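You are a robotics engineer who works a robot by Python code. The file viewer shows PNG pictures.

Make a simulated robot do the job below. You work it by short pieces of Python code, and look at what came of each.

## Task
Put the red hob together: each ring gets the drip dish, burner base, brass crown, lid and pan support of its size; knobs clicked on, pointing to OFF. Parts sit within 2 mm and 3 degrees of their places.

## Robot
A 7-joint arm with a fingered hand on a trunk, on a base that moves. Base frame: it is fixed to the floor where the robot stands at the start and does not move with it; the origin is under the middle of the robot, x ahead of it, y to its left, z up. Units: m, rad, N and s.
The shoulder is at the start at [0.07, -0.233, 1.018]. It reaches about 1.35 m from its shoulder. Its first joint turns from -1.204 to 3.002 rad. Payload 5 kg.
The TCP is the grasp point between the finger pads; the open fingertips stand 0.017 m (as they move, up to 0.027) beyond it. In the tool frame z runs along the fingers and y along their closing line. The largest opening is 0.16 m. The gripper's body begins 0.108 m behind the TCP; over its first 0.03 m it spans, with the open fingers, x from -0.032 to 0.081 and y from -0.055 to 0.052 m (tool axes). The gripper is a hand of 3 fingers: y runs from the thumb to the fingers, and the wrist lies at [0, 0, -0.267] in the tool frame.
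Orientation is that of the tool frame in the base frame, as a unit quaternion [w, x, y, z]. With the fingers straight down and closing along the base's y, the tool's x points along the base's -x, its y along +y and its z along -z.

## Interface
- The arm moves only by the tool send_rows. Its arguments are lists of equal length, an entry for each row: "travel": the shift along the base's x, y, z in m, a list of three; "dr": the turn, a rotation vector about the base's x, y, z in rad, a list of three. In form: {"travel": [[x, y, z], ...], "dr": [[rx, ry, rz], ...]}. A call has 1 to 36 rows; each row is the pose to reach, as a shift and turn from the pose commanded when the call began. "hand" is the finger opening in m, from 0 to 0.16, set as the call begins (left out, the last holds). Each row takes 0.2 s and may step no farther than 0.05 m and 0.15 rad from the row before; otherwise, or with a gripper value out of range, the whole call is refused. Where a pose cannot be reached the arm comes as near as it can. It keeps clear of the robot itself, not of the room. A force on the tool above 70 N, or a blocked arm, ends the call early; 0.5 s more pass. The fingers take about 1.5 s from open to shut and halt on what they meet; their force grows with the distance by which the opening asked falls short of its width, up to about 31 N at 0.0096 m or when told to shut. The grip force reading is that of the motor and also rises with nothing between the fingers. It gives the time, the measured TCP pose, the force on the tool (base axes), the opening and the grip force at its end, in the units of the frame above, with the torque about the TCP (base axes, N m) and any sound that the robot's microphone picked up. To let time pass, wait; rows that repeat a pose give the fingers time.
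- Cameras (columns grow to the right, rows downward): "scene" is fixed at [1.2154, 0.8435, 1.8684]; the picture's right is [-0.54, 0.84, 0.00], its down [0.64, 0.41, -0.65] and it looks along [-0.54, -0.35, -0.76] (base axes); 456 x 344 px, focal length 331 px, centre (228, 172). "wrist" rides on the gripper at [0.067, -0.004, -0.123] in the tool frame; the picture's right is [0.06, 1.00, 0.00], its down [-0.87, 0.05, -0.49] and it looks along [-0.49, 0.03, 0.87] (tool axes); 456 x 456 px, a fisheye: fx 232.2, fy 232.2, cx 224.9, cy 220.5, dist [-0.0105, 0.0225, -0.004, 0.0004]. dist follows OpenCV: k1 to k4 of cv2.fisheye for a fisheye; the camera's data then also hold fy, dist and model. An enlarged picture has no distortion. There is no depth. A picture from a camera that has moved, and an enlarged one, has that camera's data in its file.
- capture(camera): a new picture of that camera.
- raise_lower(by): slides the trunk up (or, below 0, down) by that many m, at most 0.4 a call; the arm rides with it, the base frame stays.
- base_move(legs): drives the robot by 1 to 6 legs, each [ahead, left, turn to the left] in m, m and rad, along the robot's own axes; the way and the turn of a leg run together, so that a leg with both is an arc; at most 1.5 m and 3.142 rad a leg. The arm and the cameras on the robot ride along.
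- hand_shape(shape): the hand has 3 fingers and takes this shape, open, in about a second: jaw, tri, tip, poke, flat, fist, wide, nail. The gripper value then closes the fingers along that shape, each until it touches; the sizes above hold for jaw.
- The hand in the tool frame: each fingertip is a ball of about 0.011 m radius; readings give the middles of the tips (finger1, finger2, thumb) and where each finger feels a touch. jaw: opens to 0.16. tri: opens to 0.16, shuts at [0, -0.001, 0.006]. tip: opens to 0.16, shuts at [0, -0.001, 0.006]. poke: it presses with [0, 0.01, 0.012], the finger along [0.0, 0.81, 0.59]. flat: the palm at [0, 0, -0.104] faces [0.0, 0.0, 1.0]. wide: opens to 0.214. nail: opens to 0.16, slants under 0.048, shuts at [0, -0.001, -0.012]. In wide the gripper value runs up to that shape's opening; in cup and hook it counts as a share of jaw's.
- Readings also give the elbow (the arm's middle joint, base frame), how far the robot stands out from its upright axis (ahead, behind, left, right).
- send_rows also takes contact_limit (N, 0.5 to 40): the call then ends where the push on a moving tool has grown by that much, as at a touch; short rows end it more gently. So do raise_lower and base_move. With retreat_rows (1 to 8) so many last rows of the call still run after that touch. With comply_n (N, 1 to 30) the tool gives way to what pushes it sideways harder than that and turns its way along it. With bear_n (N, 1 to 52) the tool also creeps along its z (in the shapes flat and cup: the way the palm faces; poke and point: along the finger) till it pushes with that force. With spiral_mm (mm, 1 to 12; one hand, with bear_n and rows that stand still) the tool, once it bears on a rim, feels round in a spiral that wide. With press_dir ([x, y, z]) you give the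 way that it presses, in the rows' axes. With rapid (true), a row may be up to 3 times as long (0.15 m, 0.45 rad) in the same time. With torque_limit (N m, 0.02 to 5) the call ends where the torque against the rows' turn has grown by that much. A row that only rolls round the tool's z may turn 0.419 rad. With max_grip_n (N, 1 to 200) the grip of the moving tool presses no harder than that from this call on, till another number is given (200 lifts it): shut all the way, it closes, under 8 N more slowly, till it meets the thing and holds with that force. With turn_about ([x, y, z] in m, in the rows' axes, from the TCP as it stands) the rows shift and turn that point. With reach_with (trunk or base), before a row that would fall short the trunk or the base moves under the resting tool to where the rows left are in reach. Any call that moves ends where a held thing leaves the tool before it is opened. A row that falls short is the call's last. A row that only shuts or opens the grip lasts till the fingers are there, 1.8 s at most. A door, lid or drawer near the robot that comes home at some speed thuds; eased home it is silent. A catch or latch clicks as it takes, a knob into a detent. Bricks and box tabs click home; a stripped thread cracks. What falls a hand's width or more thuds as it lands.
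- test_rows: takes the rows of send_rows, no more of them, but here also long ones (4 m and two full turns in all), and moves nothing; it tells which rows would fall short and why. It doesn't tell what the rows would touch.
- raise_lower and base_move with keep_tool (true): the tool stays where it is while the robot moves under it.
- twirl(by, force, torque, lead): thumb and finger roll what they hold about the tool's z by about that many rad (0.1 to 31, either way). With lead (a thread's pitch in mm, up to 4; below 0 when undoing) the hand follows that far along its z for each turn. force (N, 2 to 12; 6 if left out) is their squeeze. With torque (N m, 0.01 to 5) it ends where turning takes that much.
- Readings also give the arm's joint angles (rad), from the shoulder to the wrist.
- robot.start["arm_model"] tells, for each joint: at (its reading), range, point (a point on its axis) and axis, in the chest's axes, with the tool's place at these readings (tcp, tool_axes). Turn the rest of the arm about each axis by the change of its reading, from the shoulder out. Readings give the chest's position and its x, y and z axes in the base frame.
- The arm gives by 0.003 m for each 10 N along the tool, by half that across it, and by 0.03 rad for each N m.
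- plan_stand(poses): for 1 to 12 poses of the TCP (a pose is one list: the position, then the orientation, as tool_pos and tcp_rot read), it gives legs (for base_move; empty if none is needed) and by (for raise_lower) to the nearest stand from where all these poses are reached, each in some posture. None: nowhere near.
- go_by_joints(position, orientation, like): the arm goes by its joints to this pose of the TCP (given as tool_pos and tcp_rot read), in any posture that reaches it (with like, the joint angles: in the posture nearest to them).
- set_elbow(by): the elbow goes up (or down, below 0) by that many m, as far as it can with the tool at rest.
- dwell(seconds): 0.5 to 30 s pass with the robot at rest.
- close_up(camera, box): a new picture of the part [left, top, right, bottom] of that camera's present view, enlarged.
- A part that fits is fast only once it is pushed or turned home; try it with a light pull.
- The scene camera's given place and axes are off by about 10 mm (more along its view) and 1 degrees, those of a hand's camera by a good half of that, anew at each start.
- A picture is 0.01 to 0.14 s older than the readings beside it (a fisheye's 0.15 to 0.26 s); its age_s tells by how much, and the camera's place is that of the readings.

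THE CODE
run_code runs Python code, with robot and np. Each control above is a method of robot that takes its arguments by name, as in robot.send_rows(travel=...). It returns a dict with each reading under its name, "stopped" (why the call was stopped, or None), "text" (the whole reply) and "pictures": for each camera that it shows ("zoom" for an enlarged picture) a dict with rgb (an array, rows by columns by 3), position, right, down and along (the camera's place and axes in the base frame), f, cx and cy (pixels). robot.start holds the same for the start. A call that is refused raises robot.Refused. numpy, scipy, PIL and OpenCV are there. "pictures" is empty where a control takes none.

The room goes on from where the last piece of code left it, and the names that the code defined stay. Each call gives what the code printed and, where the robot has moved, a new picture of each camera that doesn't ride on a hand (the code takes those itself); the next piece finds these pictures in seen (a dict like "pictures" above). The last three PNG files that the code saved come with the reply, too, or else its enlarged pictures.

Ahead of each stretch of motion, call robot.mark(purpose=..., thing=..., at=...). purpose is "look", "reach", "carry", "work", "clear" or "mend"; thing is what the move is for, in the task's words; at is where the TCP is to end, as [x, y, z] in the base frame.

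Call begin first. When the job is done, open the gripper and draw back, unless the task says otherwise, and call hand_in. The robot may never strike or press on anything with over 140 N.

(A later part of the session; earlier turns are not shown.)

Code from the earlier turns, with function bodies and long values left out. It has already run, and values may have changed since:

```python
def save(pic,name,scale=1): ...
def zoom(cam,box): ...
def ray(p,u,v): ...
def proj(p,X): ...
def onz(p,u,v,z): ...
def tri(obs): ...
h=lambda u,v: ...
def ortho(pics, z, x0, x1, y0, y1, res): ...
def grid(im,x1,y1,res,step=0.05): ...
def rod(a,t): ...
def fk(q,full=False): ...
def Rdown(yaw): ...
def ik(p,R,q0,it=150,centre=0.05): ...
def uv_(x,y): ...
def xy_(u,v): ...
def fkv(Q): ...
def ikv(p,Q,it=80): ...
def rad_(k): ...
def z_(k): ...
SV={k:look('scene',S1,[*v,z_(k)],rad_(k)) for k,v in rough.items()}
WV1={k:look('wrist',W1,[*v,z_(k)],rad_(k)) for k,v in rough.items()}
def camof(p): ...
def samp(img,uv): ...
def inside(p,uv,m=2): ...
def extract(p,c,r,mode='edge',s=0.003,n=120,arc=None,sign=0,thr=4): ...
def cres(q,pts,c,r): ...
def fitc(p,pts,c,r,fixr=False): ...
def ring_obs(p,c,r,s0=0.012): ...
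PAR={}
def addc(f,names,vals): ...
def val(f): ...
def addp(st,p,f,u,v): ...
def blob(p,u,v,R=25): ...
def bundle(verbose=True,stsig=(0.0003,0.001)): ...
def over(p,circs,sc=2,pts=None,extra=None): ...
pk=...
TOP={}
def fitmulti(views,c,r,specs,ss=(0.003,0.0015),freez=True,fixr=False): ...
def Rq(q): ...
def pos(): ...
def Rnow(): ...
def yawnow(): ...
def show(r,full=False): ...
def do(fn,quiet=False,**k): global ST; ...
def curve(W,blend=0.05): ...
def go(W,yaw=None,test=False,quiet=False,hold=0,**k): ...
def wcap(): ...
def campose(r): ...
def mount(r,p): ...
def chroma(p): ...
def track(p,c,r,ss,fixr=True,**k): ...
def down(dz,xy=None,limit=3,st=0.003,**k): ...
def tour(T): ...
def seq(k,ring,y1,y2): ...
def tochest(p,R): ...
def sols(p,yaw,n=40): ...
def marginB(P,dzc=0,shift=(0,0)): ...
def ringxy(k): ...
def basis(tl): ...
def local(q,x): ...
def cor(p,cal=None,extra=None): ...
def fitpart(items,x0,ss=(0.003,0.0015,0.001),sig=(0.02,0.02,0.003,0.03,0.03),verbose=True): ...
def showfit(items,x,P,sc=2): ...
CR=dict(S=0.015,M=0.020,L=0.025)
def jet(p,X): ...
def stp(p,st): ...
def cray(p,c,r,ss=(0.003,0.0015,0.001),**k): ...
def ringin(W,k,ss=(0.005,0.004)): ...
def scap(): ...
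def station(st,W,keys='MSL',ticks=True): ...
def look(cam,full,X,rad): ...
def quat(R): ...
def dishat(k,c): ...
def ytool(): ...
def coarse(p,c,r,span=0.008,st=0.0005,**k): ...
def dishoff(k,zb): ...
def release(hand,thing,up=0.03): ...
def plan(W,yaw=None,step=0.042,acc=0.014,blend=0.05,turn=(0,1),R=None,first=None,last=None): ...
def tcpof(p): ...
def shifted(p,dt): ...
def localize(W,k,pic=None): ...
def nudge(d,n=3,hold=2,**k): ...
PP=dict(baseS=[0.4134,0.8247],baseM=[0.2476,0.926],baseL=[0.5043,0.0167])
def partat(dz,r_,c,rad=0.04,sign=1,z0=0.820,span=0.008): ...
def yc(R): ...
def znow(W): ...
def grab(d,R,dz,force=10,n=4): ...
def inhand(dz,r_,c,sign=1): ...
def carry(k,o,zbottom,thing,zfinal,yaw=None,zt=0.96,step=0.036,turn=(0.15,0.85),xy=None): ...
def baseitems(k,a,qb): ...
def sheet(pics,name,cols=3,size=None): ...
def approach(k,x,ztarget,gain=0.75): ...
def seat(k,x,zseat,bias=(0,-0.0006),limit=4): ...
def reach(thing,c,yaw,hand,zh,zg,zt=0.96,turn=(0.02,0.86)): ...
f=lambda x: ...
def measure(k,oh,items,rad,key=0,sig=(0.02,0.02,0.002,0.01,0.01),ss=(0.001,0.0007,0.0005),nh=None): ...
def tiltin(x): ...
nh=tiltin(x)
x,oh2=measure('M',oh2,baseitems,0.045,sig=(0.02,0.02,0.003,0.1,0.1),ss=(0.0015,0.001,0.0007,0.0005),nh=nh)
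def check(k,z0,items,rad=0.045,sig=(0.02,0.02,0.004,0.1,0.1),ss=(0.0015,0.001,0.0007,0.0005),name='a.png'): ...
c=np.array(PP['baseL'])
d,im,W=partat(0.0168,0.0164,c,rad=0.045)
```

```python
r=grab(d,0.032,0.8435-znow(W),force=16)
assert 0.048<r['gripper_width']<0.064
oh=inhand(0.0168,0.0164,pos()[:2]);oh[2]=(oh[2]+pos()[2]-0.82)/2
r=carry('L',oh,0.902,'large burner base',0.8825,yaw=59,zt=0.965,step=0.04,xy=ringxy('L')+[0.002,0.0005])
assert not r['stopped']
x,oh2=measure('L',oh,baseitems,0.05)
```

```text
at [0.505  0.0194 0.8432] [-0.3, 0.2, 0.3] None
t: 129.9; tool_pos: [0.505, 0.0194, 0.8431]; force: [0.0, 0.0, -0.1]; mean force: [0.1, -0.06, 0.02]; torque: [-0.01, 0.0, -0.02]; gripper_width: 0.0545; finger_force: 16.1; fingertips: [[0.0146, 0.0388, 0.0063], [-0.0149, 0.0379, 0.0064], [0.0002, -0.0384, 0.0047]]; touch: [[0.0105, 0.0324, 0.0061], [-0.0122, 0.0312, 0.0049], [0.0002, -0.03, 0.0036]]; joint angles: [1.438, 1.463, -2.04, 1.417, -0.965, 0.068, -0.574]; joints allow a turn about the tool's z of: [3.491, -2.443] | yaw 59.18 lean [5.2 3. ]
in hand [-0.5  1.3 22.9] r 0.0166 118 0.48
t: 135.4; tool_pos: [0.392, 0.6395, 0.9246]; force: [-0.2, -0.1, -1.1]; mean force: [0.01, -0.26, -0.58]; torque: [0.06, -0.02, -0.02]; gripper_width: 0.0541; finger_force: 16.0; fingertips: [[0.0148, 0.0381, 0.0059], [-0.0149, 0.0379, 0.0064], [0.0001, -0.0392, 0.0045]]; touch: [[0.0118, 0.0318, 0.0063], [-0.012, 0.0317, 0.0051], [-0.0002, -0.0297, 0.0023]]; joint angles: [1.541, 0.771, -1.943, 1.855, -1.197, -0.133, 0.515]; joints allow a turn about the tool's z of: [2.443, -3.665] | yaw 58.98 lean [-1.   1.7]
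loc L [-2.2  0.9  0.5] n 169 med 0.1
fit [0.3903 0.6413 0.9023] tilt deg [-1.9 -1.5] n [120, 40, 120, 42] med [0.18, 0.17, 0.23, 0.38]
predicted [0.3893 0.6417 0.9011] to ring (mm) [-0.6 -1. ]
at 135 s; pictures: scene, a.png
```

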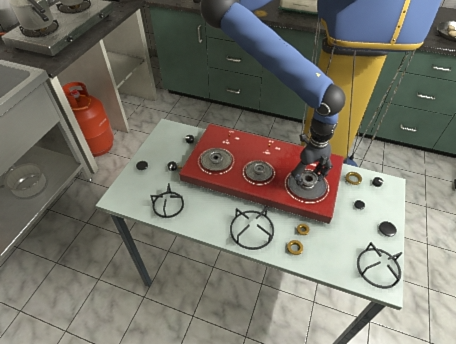

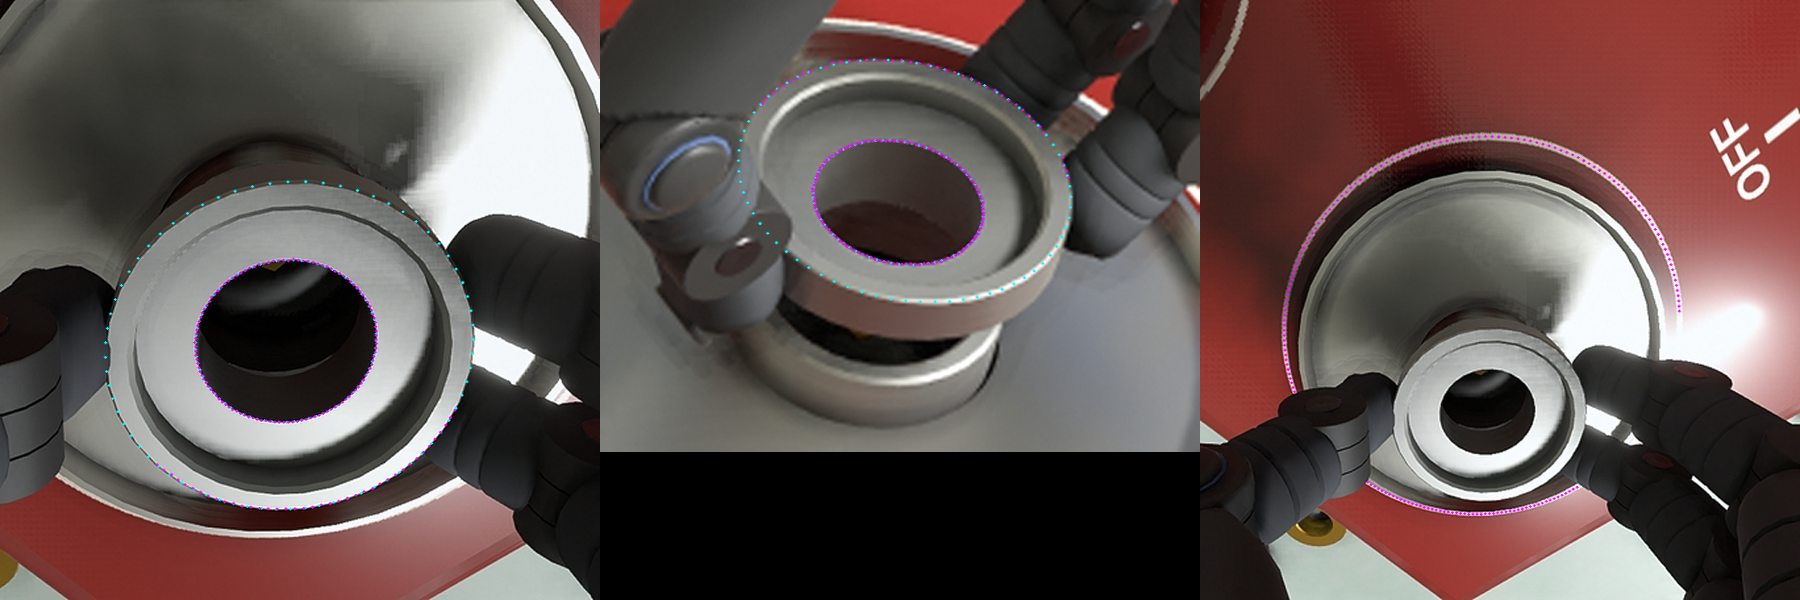

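```python
def cupxy(k):return (np.array([PAR['cup'+k+'.x'],PAR['cup'+k+'.y']])+ringxy(k))/2
for k in 'MSL':print(k,((cupxy(k)-ringxy(k))*1e3).round(2))
def approach(tgt,x,ztarget,gain=1.0,bias=(0,0)):
    return nudge([*(gain*(np.array(tgt)-x[:2])+bias),ztarget-x[2]],hold=2,quiet=True)
nh=tiltin(x)
r=approach(cupxy('L'),x,0.897)
x,oh2=measure('L',oh2,baseitems,0.05,nh=nh,sig=(0.02,0.02,0.002,0.03,0.03))
```

```text
M [0.01 0.08]
S [-0.06  0.15]
L [0.07 0.23]
loc L [-1.4  0.  -0.8] n 169 med 0.09
fit [0.3909 0.64   0.8983] tilt deg [-1.9 -1.7] n [120, 40, 120, 38] med [0.26, 0.31, 0.33, 0.44]
predicted [0.3909 0.6398 0.8985] to ring (mm) [-1.1  0.3]
at 137 s; pictures: scene, a.png
```

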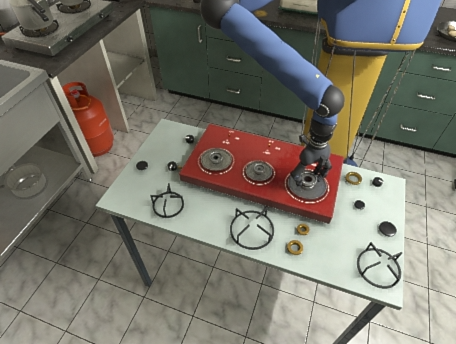

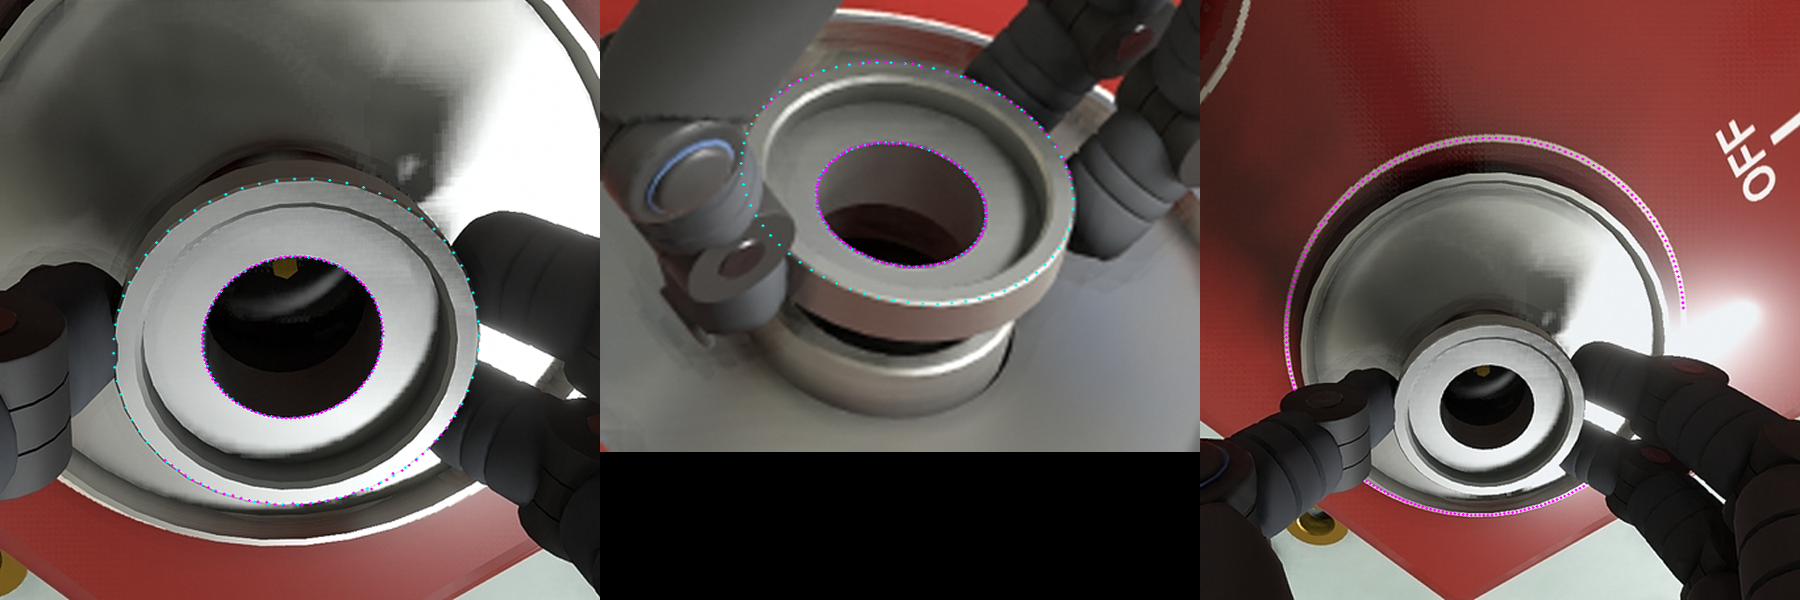

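```python
r=nudge([*(cupxy('L')-x[:2]),-0.0028],n=2,hold=2,quiet=True)
x,oh2=measure('L',oh2,baseitems,0.05,nh=nh,sig=(0.02,0.02,0.002,0.03,0.03))
def insert(tgt,x,zseat,limit=3,over=0.002,st=0.0025):
    z0=pos()[2];r=down(x[2]-zseat+over,pos()[:2]+(np.array(tgt)-x[:2]),limit=limit,st=st)
    print('sank',round(z0-pos()[2],4),'of',round(x[2]-zseat,4));return r
if np.linalg.norm(cupxy('L')-x[:2])<0.0007:
    r=insert(cupxy('L'),x,0.8825)
    x,oh2=measure('L',oh2,baseitems,0.05,nh=nh,sig=(0.02,0.02,0.003,0.05,0.05),ss=(0.0015,0.001,0.0007,0.0005))
```

```text
loc L [-1.  -0.6  0.3] n 169 med 0.11
fit [0.3908 0.6397 0.8961] tilt deg [-1.5 -1.8] n [120, 40, 120, 26] med [0.33, 0.42, 0.86, 0.88]
predicted [0.3909 0.6398 0.8958] to ring (mm) [-1.   0.6]
at 137 s; pictures: scene, a.png
```

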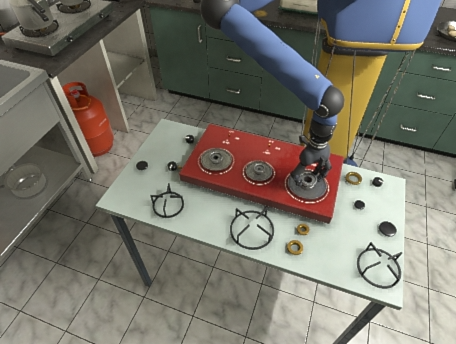

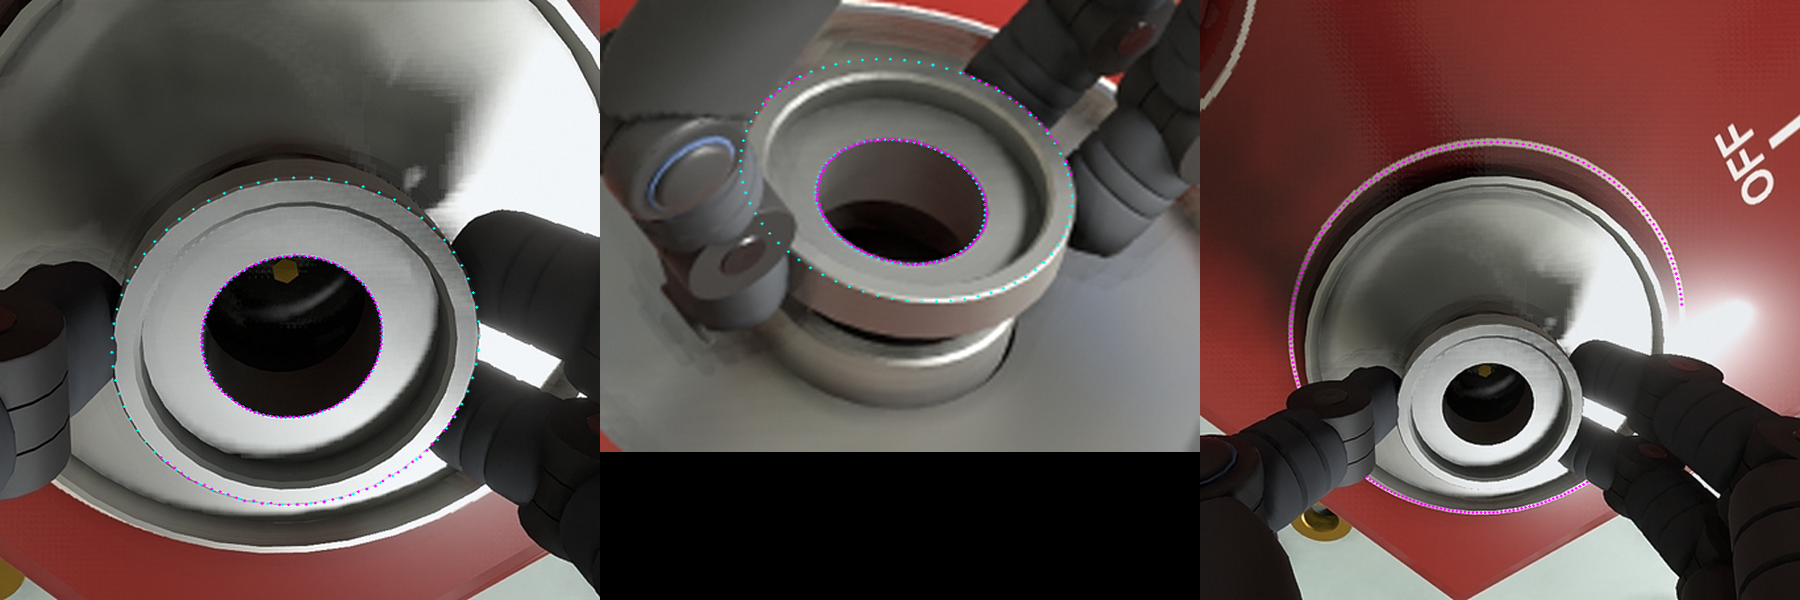

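```python
dd=(cupxy('L')-x[:2])*1.15
r=do('send_rows',travel=[[dd[0],dd[1],0],[dd[0],dd[1],-0.0008],[dd[0],dd[1],-0.002],[dd[0],dd[1],-0.002],[dd[0],dd[1],-0.002]],dr=[[0,0,0]]*5)
x,oh2=measure('L',oh2,baseitems,0.05,nh=nh,sig=(0.02,0.02,0.002,0.03,0.03))
```

```text
t: 138.5; tool_pos: [0.391, 0.6391, 0.9152]; force: [0.1, -0.4, -0.9]; mean force: [0.17, -0.26, -0.44]; torque: [0.0, -0.03, -0.01]; gripper_width: 0.054; finger_force: 16.1; fingertips: [[0.0148, 0.0381, 0.0059], [-0.0149, 0.0379, 0.0064], [0.0001, -0.0392, 0.0045]]; touch: [[0.0116, 0.0315, 0.0062], [-0.0116, 0.0303, 0.0045], [0.0001, -0.0304, 0.004]]; joint angles: [1.529, 0.77, -1.944, 1.85, -1.189, -0.141, 0.51]; joints allow a turn about the tool's z of: [2.443, -3.665] | yaw 58.98 lean [-1.   1.7]
loc L [-1.7  0.   0.4] n 170 med 0.09
fit [0.3891 0.6406 0.8939] tilt deg [-2.1 -1.7] n [120, 40, 120, 27] med [0.28, 0.5, 0.29, 0.57]
predicted [0.3888 0.6406 0.8939] to ring (mm) [ 0.6 -0.3]
at 139 s; pictures: scene, a.png
```

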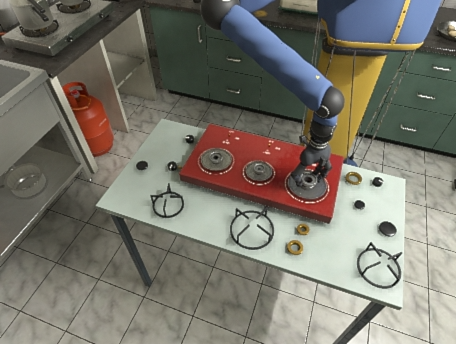

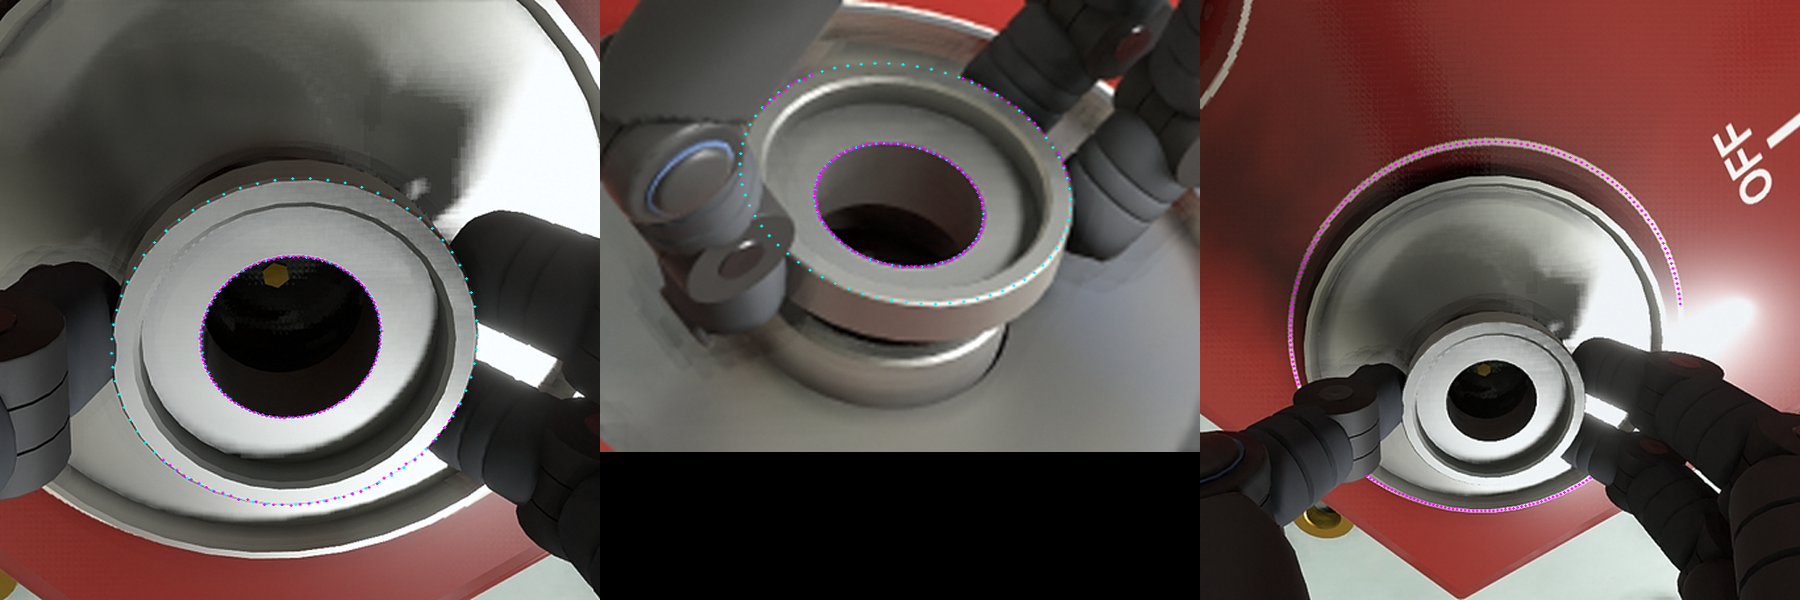

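```python
r=insert(x[:2],x,0.8825,limit=3.5)
x,oh2=measure('L',oh2,baseitems,0.05,nh=nh,sig=(0.02,0.02,0.003,0.05,0.05),ss=(0.0015,0.001,0.0007,0.0005))
```

```text
t: 140.5; tool_pos: [0.3903, 0.6397, 0.9033]; force: [0.7, 0.0, -0.9]; torque: [-0.01, 0.01, 0.02]; gripper_width: 0.0539; finger_force: 16.1; fingertips: [[0.015, 0.0364, 0.007], [-0.0153, 0.0368, 0.0059], [0.0001, -0.0392, 0.0045]]; touch: [[0.0106, 0.0305, 0.0058], [-0.0115, 0.03, 0.0048], [-0.0014, -0.03, 0.0044]]; joint angles: [1.511, 0.764, -1.944, 1.834, -1.178, -0.15, 0.499]; joints allow a turn about the tool's z of: [2.443, -3.665]; stopped in row 6: the force on the tool changed by as much as was asked; the commanded pose now lies on the row's line, as far along as the tool got | yaw 58.98 lean [-2.   3.5]
sank 0.0119 of 0.0114
loc L [-1.9 -0.6 -0.2] n 162 med 0.16
fit [0.3899 0.6407 0.8825] tilt deg [-1.1  0.1] n [120, 38, 120, 38] med [0.25, 0.64, 0.4, 0.62]
predicted [0.3899 0.6415 0.8818] to ring (mm) [-0.2 -0.4]
at 140 s; pictures: scene, a.png
```

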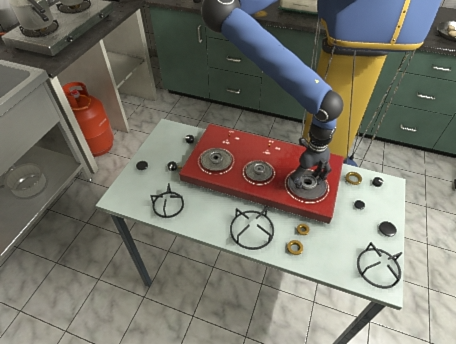

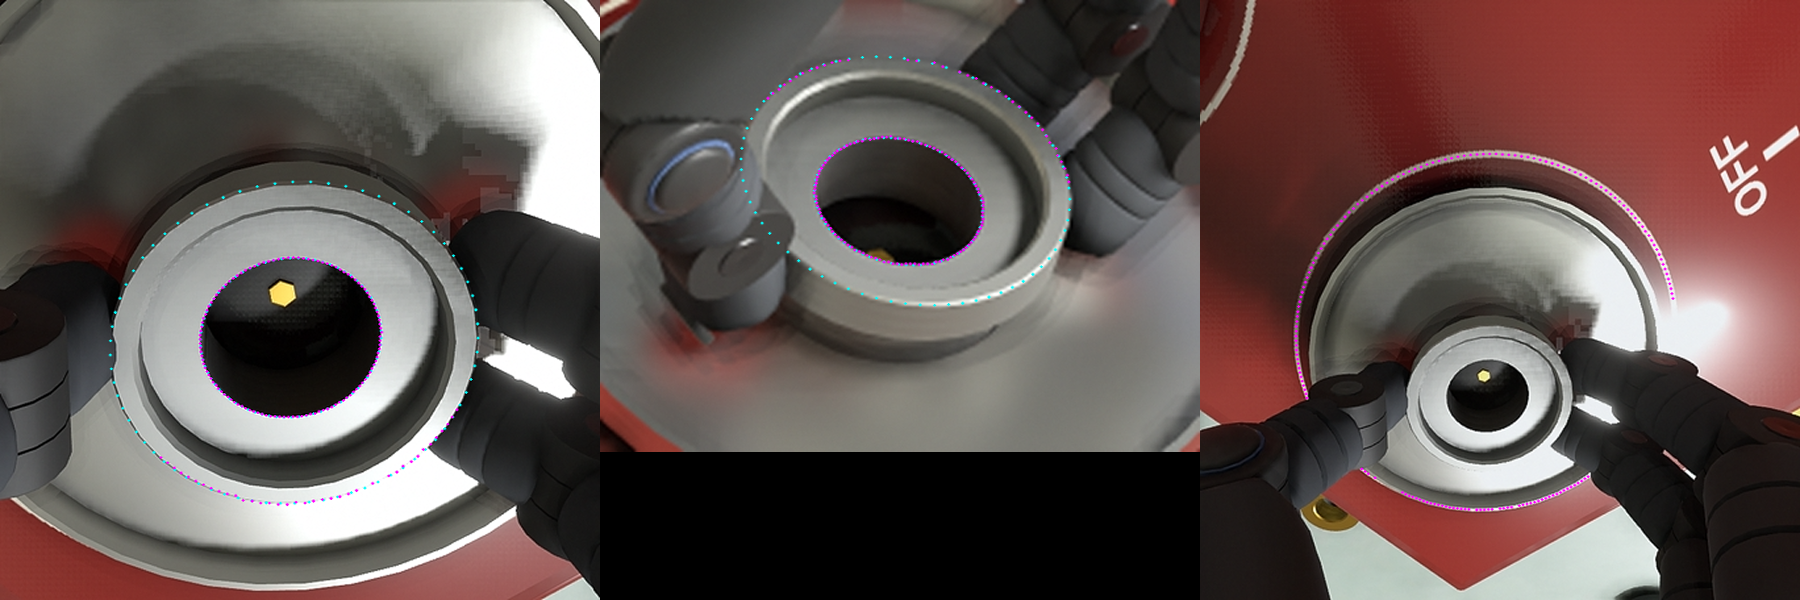

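```python
r=release(0.082,'large burner base',up=0.035)
ims=[]
for k,R_ in(('crownS',0.022),('crownM',0.027),('crownL',0.032)):
    X,_=tri([(cor(SV[k]),*pk[k][0]),(cor(WV1[k]),*pk[k][1])]);TOP[k]=X
    V=[SV[k],WV1[k]]
    ci,ri,P,e=fitmulti(V,X,R_-0.011,[dict(arc=('near',80))]*2,ss=(0.0015,0.001,0.0007));print(k,'inner',ci.round(4),round(ri,4),round(e,2))
    co,ro,P,e=fitmulti(V,X,R_,[dict(arc=('far',85))]*2,ss=(0.0015,0.001,0.0007));print(k,'outer',co.round(4),round(ro,4),round(e,2))
    ims+=[over(p,[([*X[:2],0.8335],R_-0.011),([*X[:2],0.8335],R_),([*X[:2],0.825],R_),([*X[:2],0.820],R_-0.011)],1.3) for p in V]
sheet(ims[::2]+ims[1::2],'a.png',3)
xL=check('L',0.8825,baseitems,0.05,name='b.png')
```

```text
crownS inner [0.5416 0.7069 0.8331] 0.0119 0.46
crownS outer [0.5418 0.7066 0.833 ] 0.0221 0.44
crownM inner [0.622  0.716  0.8333] 0.0168 0.48
crownM outer [0.6221 0.7156 0.8332] 0.0271 0.42
crownL inner [0.2083 0.7739 0.8332] 0.0222 0.45
crownL outer [0.2086 0.7737 0.8327] 0.0319 0.46
loc L [-1.7  0.4  0.6] n 176 med 0.28
fit [0.3901 0.6412 0.8828] tilt deg [-0.1 -0.7] n [120, 40, 120, 30] med [0.18, 0.53, 0.42, 0.39]
off ring (mm) [0.4 0.9]
at 143 s; pictures: scene, a.png, b.png
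```

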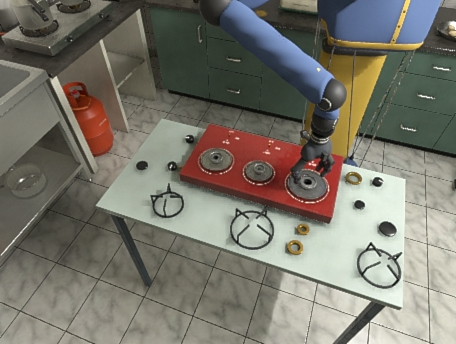

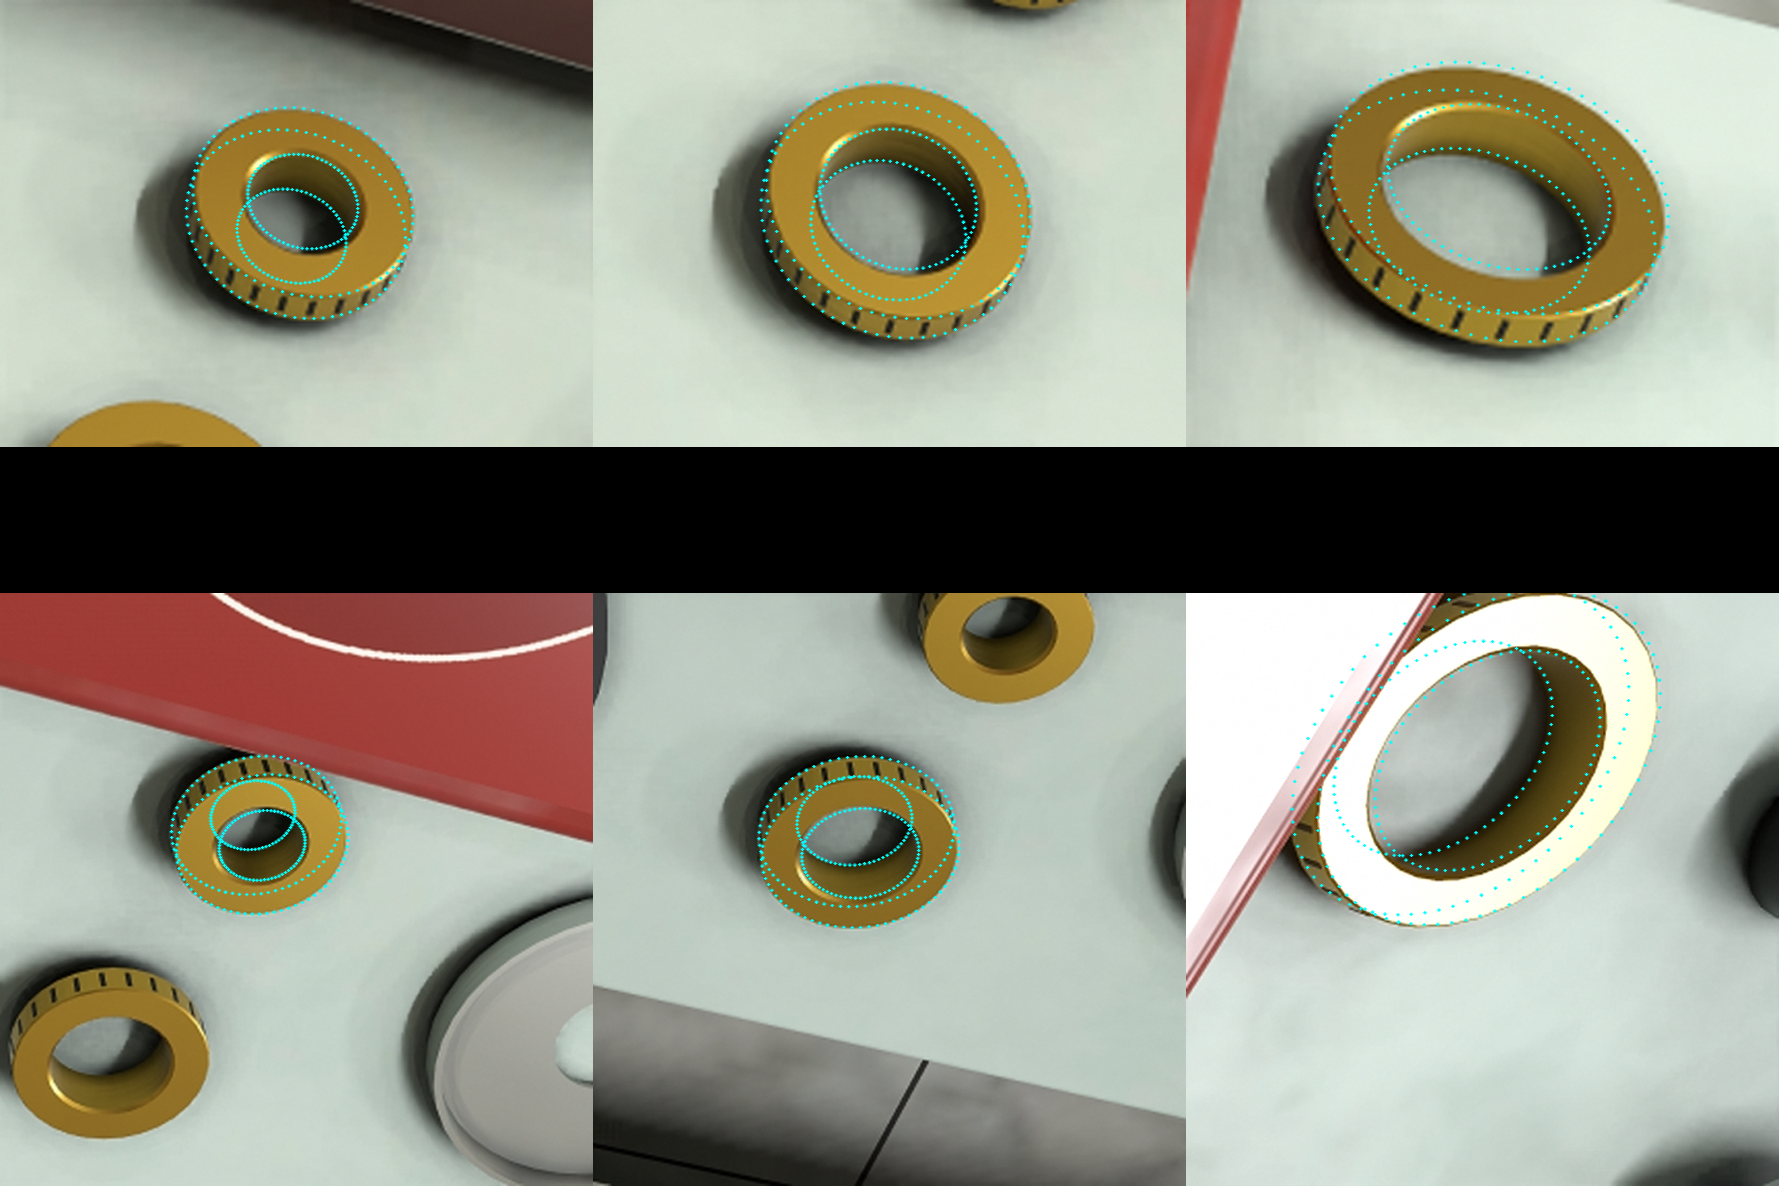

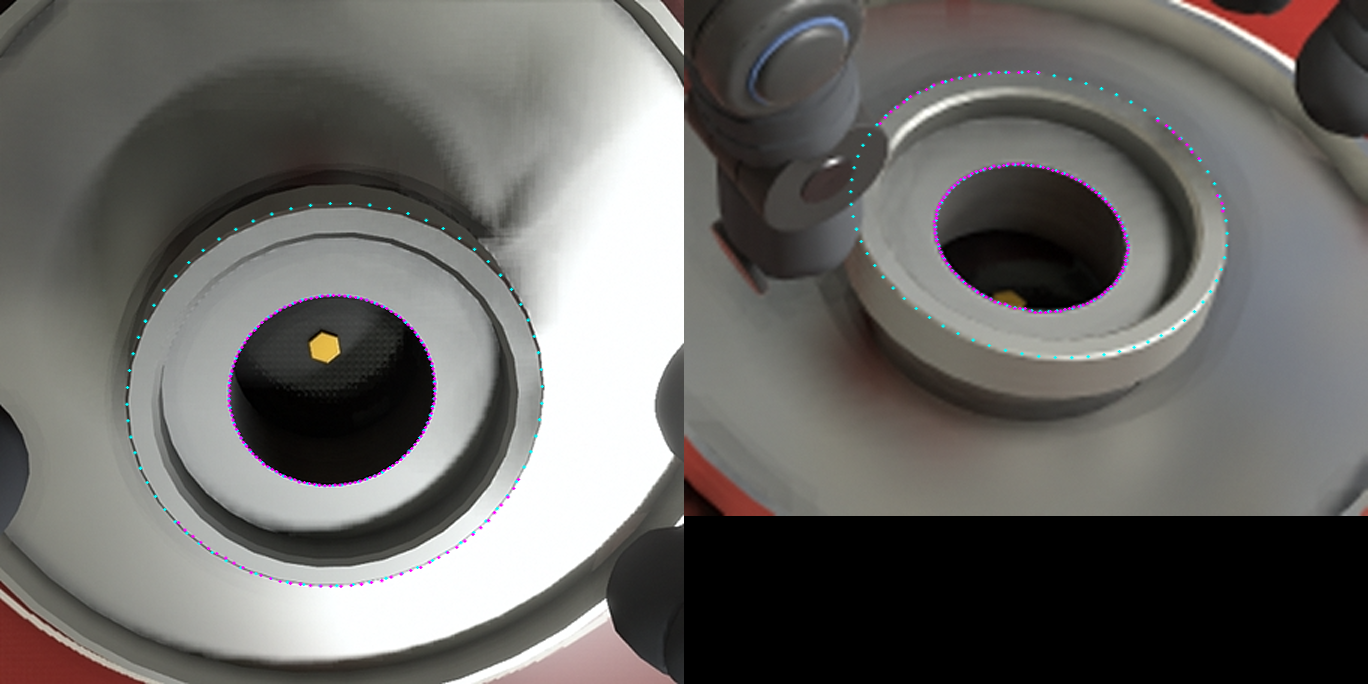

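```python
BXY=dict(L=xL[:2].copy(),M=np.array([0.4787,0.2807]))
PP.update(crownS=[0.5417,0.7068],crownM=[0.622,0.7158],crownL=[0.2084,0.7738])
c=np.array(PP['crownL'])+[0.002,-0.0005]
r=reach('large brass crown',c,74,0.084,0.862,0.838,zt=0.955)
def goldpic(p):
    q=dict(p);a=p['rgb'].astype(float);g=(a[...,0]+a[...,1]-2*a[...,2])/(a.sum(2)+30)*400
    q['rgb']=np.repeat(g[...,None],3,2);return q
d,im,W=partat(0.0135,0.032,c,rad=0.045,sign=0)
sheet([im,W],'a.png',2,800)
```

```text
t: 145.4; tool_pos: [0.212, 0.7722, 0.8621]; force: [0.5, 0.0, 0.3]; torque: [0.0, 0.0, 0.0]; gripper_width: 0.0835; finger_force: 0.0; fingertips: [[0.0148, 0.052, 0.0059], [-0.0148, 0.0519, 0.0061], [0.0004, -0.0547, 0.005]]; joint angles: [1.466, 0.443, -2.011, 1.941, -1.154, -0.257, 0.658]; joints allow a turn about the tool's z of: [2.443, -3.84] | yaw 73.74 lean [-2.4 -6.8]
part [0.2091 0.7724 0.8335] r 0.0315 n 85 med 0.8 tcp(pic) [0.2097 0.7731 0.8614] offset [ -0.7  -0.7 -27.9]
at 145 s; pictures: scene, a.png
```

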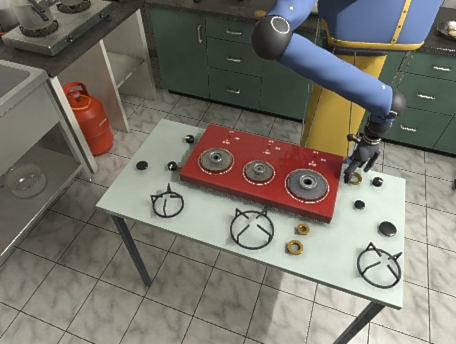

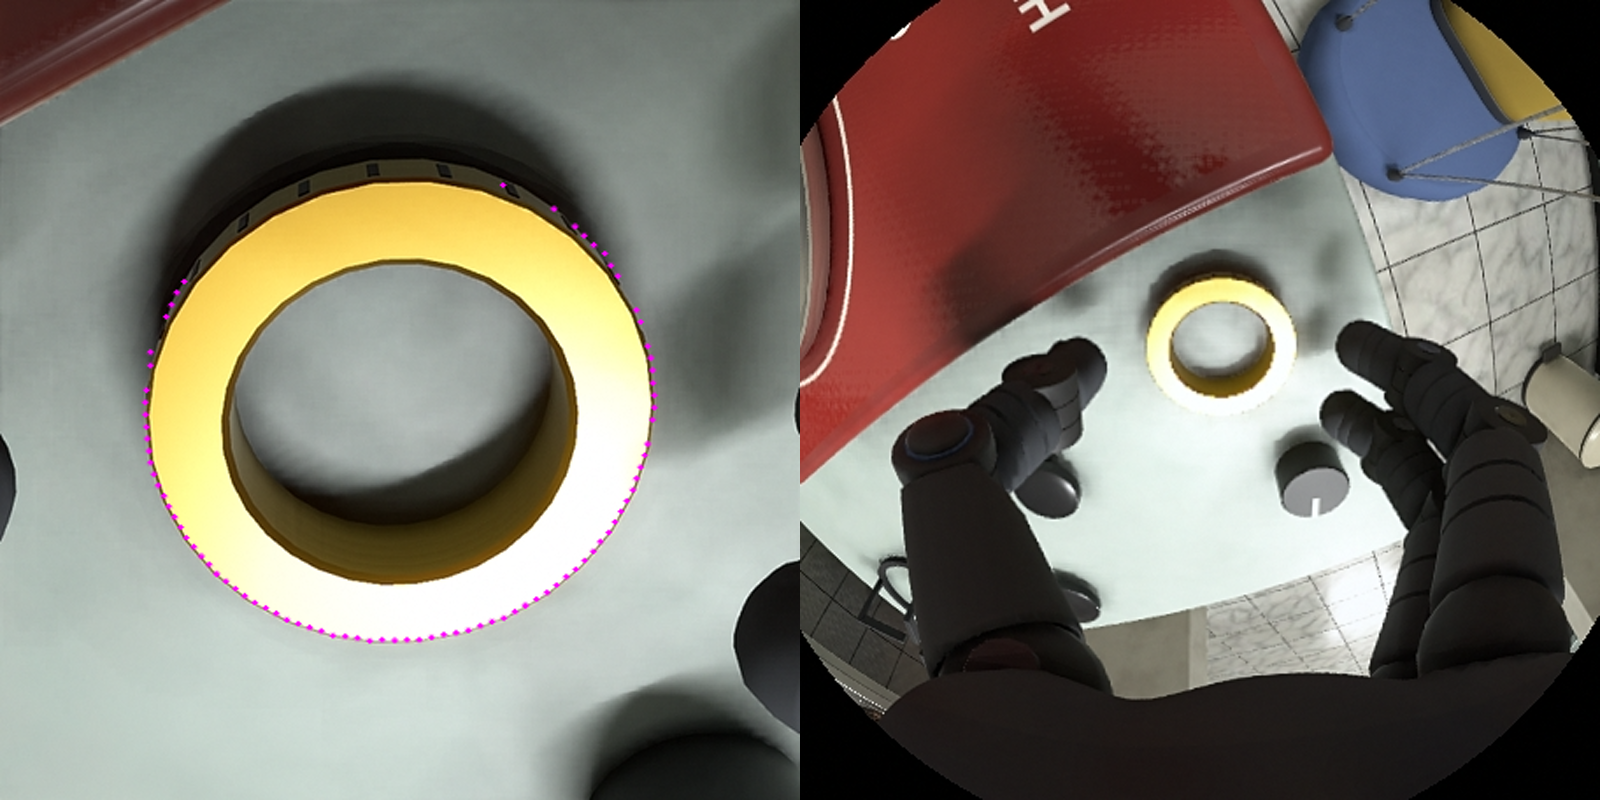

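```python
p=look('wrist',W,[*c,0.8335],0.045)
for r0,sg in((0.0222,1),(0.031,-1)):
    pts,c2,r2,e=track(p,[0.2093,0.7735,0.834],r0,(0.0015,0.0008,0.0005),fixr=False,sign=sg);print(c2.round(4),round(r2,4),len(pts),round(e,2))
d,im,W=partat(0.014,0.0222,c,rad=0.045,sign=1)
def grab_low(d,R,force=10,press=0.0):
    r=down(pos()[2]-0.8335,pos()[:2]+d-yc(R)*ytool(),limit=3,st=0.005,quiet=True);print('touch',pos(),r['force'],r.get('touch'),bool(r['stopped']))
    assert pos()[2]<0.841
    return do('send_rows',travel=[[0,0,-press]]*2,dr=[[0,0,0]]*2,hand=max(0,2*R-0.022),max_grip_n=force)
r=grab_low(d,0.032,force=14)
oh=inhand(0.014,0.0222,pos()[:2])
```

```text
[0.2092 0.773  0.834 ] 0.022 120 0.14
[0.2092 0.773  0.834 ] 0.0308 120 0.16
part [0.2092 0.7731 0.834 ] r 0.022 n 120 med 0.16 tcp(pic) [0.2097 0.7731 0.8614] offset [ -0.6  -0.  -27.4]
touch [0.2104 0.7729 0.8389] [0.3, -0.4, 0.4] [None, [-0.0211, 0.054, 0.0188], None] True
t: 148.4; tool_pos: [0.2104, 0.7728, 0.839]; force: [-0.5, 0.3, 0.5]; mean force: [0.27, 0.04, 0.47]; torque: [0.02, 0.04, 0.0]; gripper_width: 0.0555; finger_force: 13.7; fingertips: [[0.0147, 0.0389, 0.0063], [-0.0146, 0.0387, 0.0056], [0.0008, -0.0372, 0.0036]]; touch: [[0.0128, 0.031, 0.0057], [-0.0134, 0.0316, 0.0073], [-0.0004, -0.029, 0.0037]]; joint angles: [1.431, 0.436, -2.018, 1.909, -1.134, -0.279, 0.632]; joints allow a turn about the tool's z of: [2.443, -3.84] | yaw 73.58 lean [-6.4 -4.8]
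in hand [-0.3  0.9 18.6] r 0.0224 120 0.17
at 148 s; pictures: scene, 402_zoom.png, 404_zoom.png, 408_zoom.png
```

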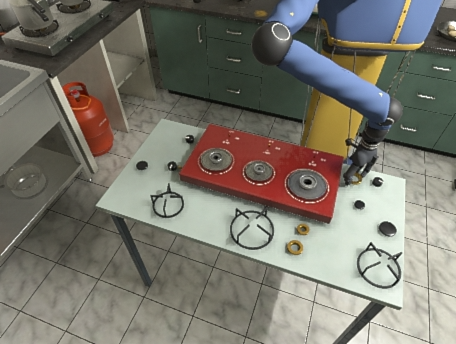

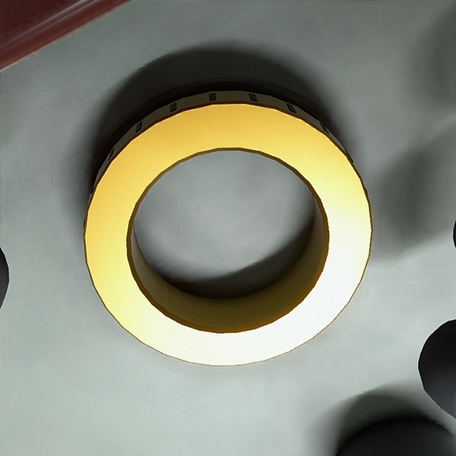

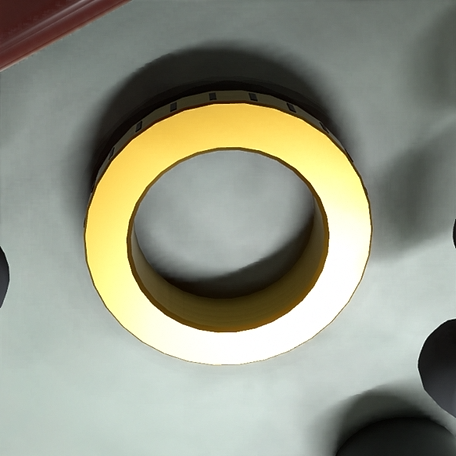

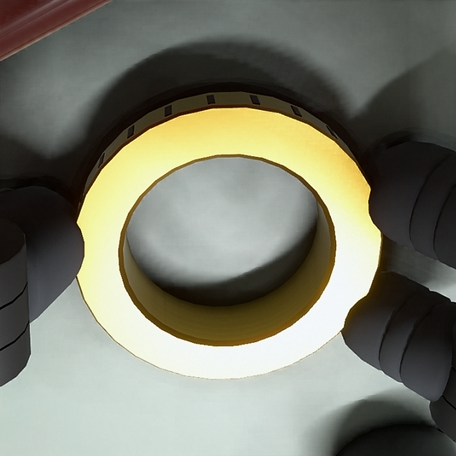

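```python
def crownitems(k,a,qb):
    R_=CR[k]+0.007;return [(qb,0.014,R_-0.0099,dict(sign=1)),(qb,0.014,R_-0.0011,dict(sign=-1)),(a,0.0134,R_-0.0105,dict(arc=('near',75))),(a,0.0133,R_-0.0002,dict(arc=('far',70)))]
oh[2]=(oh[2]+pos()[2]-0.82)/2
r=carry('L',oh,0.9135,'large brass crown',0.9015,yaw=59,zt=0.96,step=0.03,xy=BXY['L']+[0.0015,-0.0005])
assert not r['stopped']
x,oh2=measure('L',oh,crownitems,0.05,sig=(0.02,0.02,0.002,0.03,0.03))
```

```text
t: 152.0; tool_pos: [0.3932, 0.6408, 0.9314]; force: [0.3, -0.6, -1.4]; mean force: [0.2, 0.39, -1.37]; torque: [-0.01, -0.03, 0.0]; gripper_width: 0.0549; finger_force: 14.0; fingertips: [[0.0151, 0.0378, 0.0054], [-0.0147, 0.0379, 0.0062], [0.0004, -0.0391, 0.0043]]; touch: [[0.0121, 0.0298, 0.006], [-0.0114, 0.0309, 0.0061], [0.0, -0.03, 0.0047]]; joint angles: [1.583, 0.759, -1.99, 1.862, -1.176, -0.117, 0.524]; joints allow a turn about the tool's z of: [2.443, -3.665] | yaw 59.23 lean [ 3.7 -2.5]
loc L [-0.3 -0.7 -0.3] n 171 med 0.13
fit [0.3918 0.6413 0.9132] tilt deg [-1.4 -1.6] n [120, 106, 28, 38] med [0.42, 0.46, 1.15, 0.59]
predicted [0.3915 0.6416 0.9124] to ring (mm) [-2.1 -1. ]
at 152 s; pictures: scene, a.png
```

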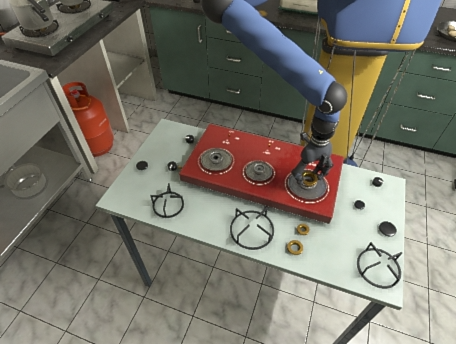

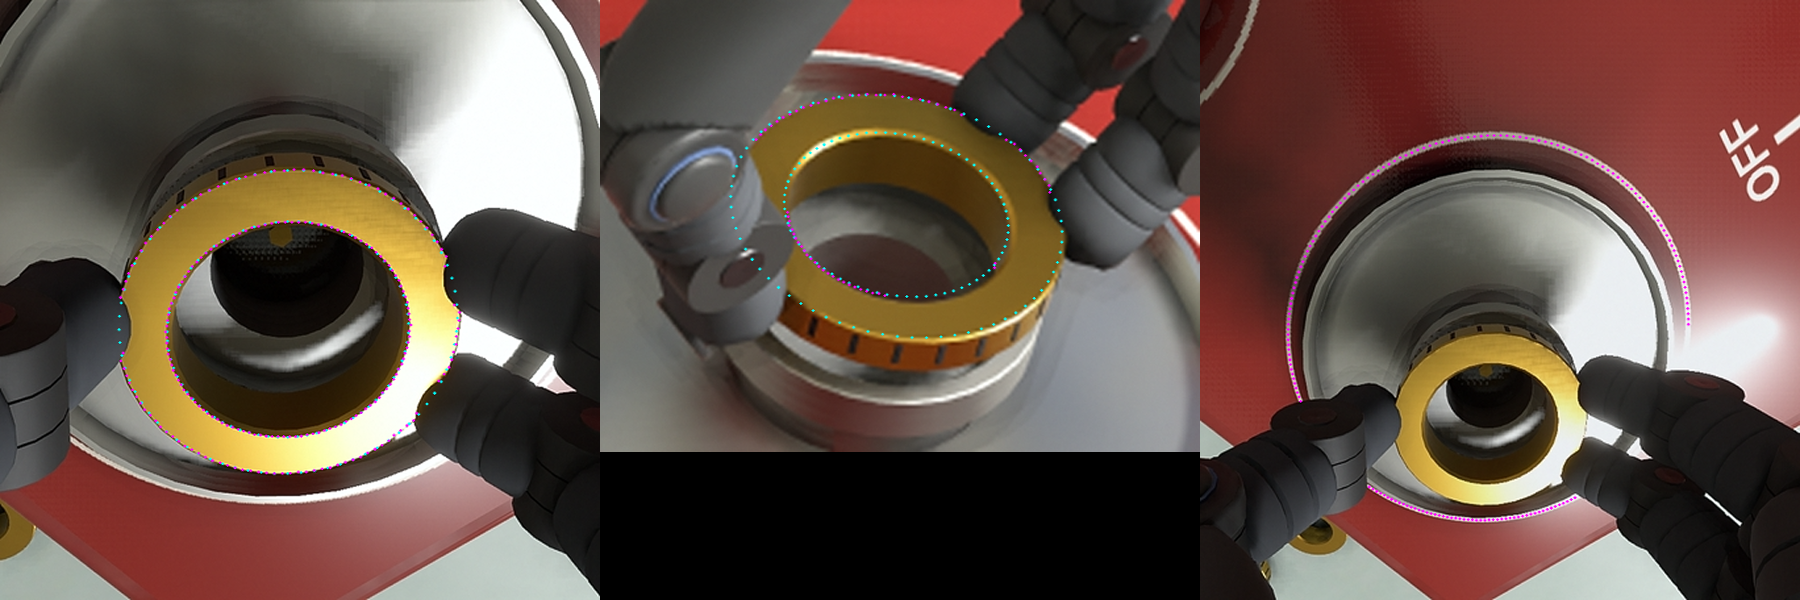

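```python
def crownitems(k,a,qb):
    R_=CR[k]+0.007;return [(qb,0.014,R_-0.0099,dict(sign=1)),(qb,0.014,R_-0.0011,dict(sign=-1)),(a,0.0137,R_-0.0101,dict(arc=('near',75))),(a,0.0133,R_-0.0002,dict(arc=('far',70)))]
def step(tgt,x,dz,gain=1.0):
    dd=(np.array(tgt)-x[:2])*gain;print('step',(dd*1e3).round(1),dz)
    return do('send_rows',quiet=True,travel=[[dd[0]*f,dd[1]*f,dz*g] for f,g in((0.7,0.1),(1,0.5),(1,1),(1,1),(1,1))],dr=[[0,0,0]]*5)
tgt=0.7*BXY['L']+0.3*ringxy('L');nh=tiltin(x)
r=step(tgt,x,0.9085-x[2])
x,oh2=measure('L',oh2,crownitems,0.05,nh=nh,sig=(0.02,0.02,0.002,0.03,0.03));print('to target',((tgt-x[:2])*1e3).round(1))
```

```text
step [-1.9 -0.4] -0.004741298008985928
loc L [-1.6  0.7  1.5] n 170 med 0.11
fit [0.3899 0.641  0.9088] tilt deg [-1.3 -1.6] n [120, 99, 50, 38] med [0.37, 0.75, 1.15, 0.5]
predicted [0.3898 0.6409 0.909 ] to ring (mm) [-0.1 -0.7]
to target [ 0.1 -0.1]
at 153 s; pictures: scene, a.png
```

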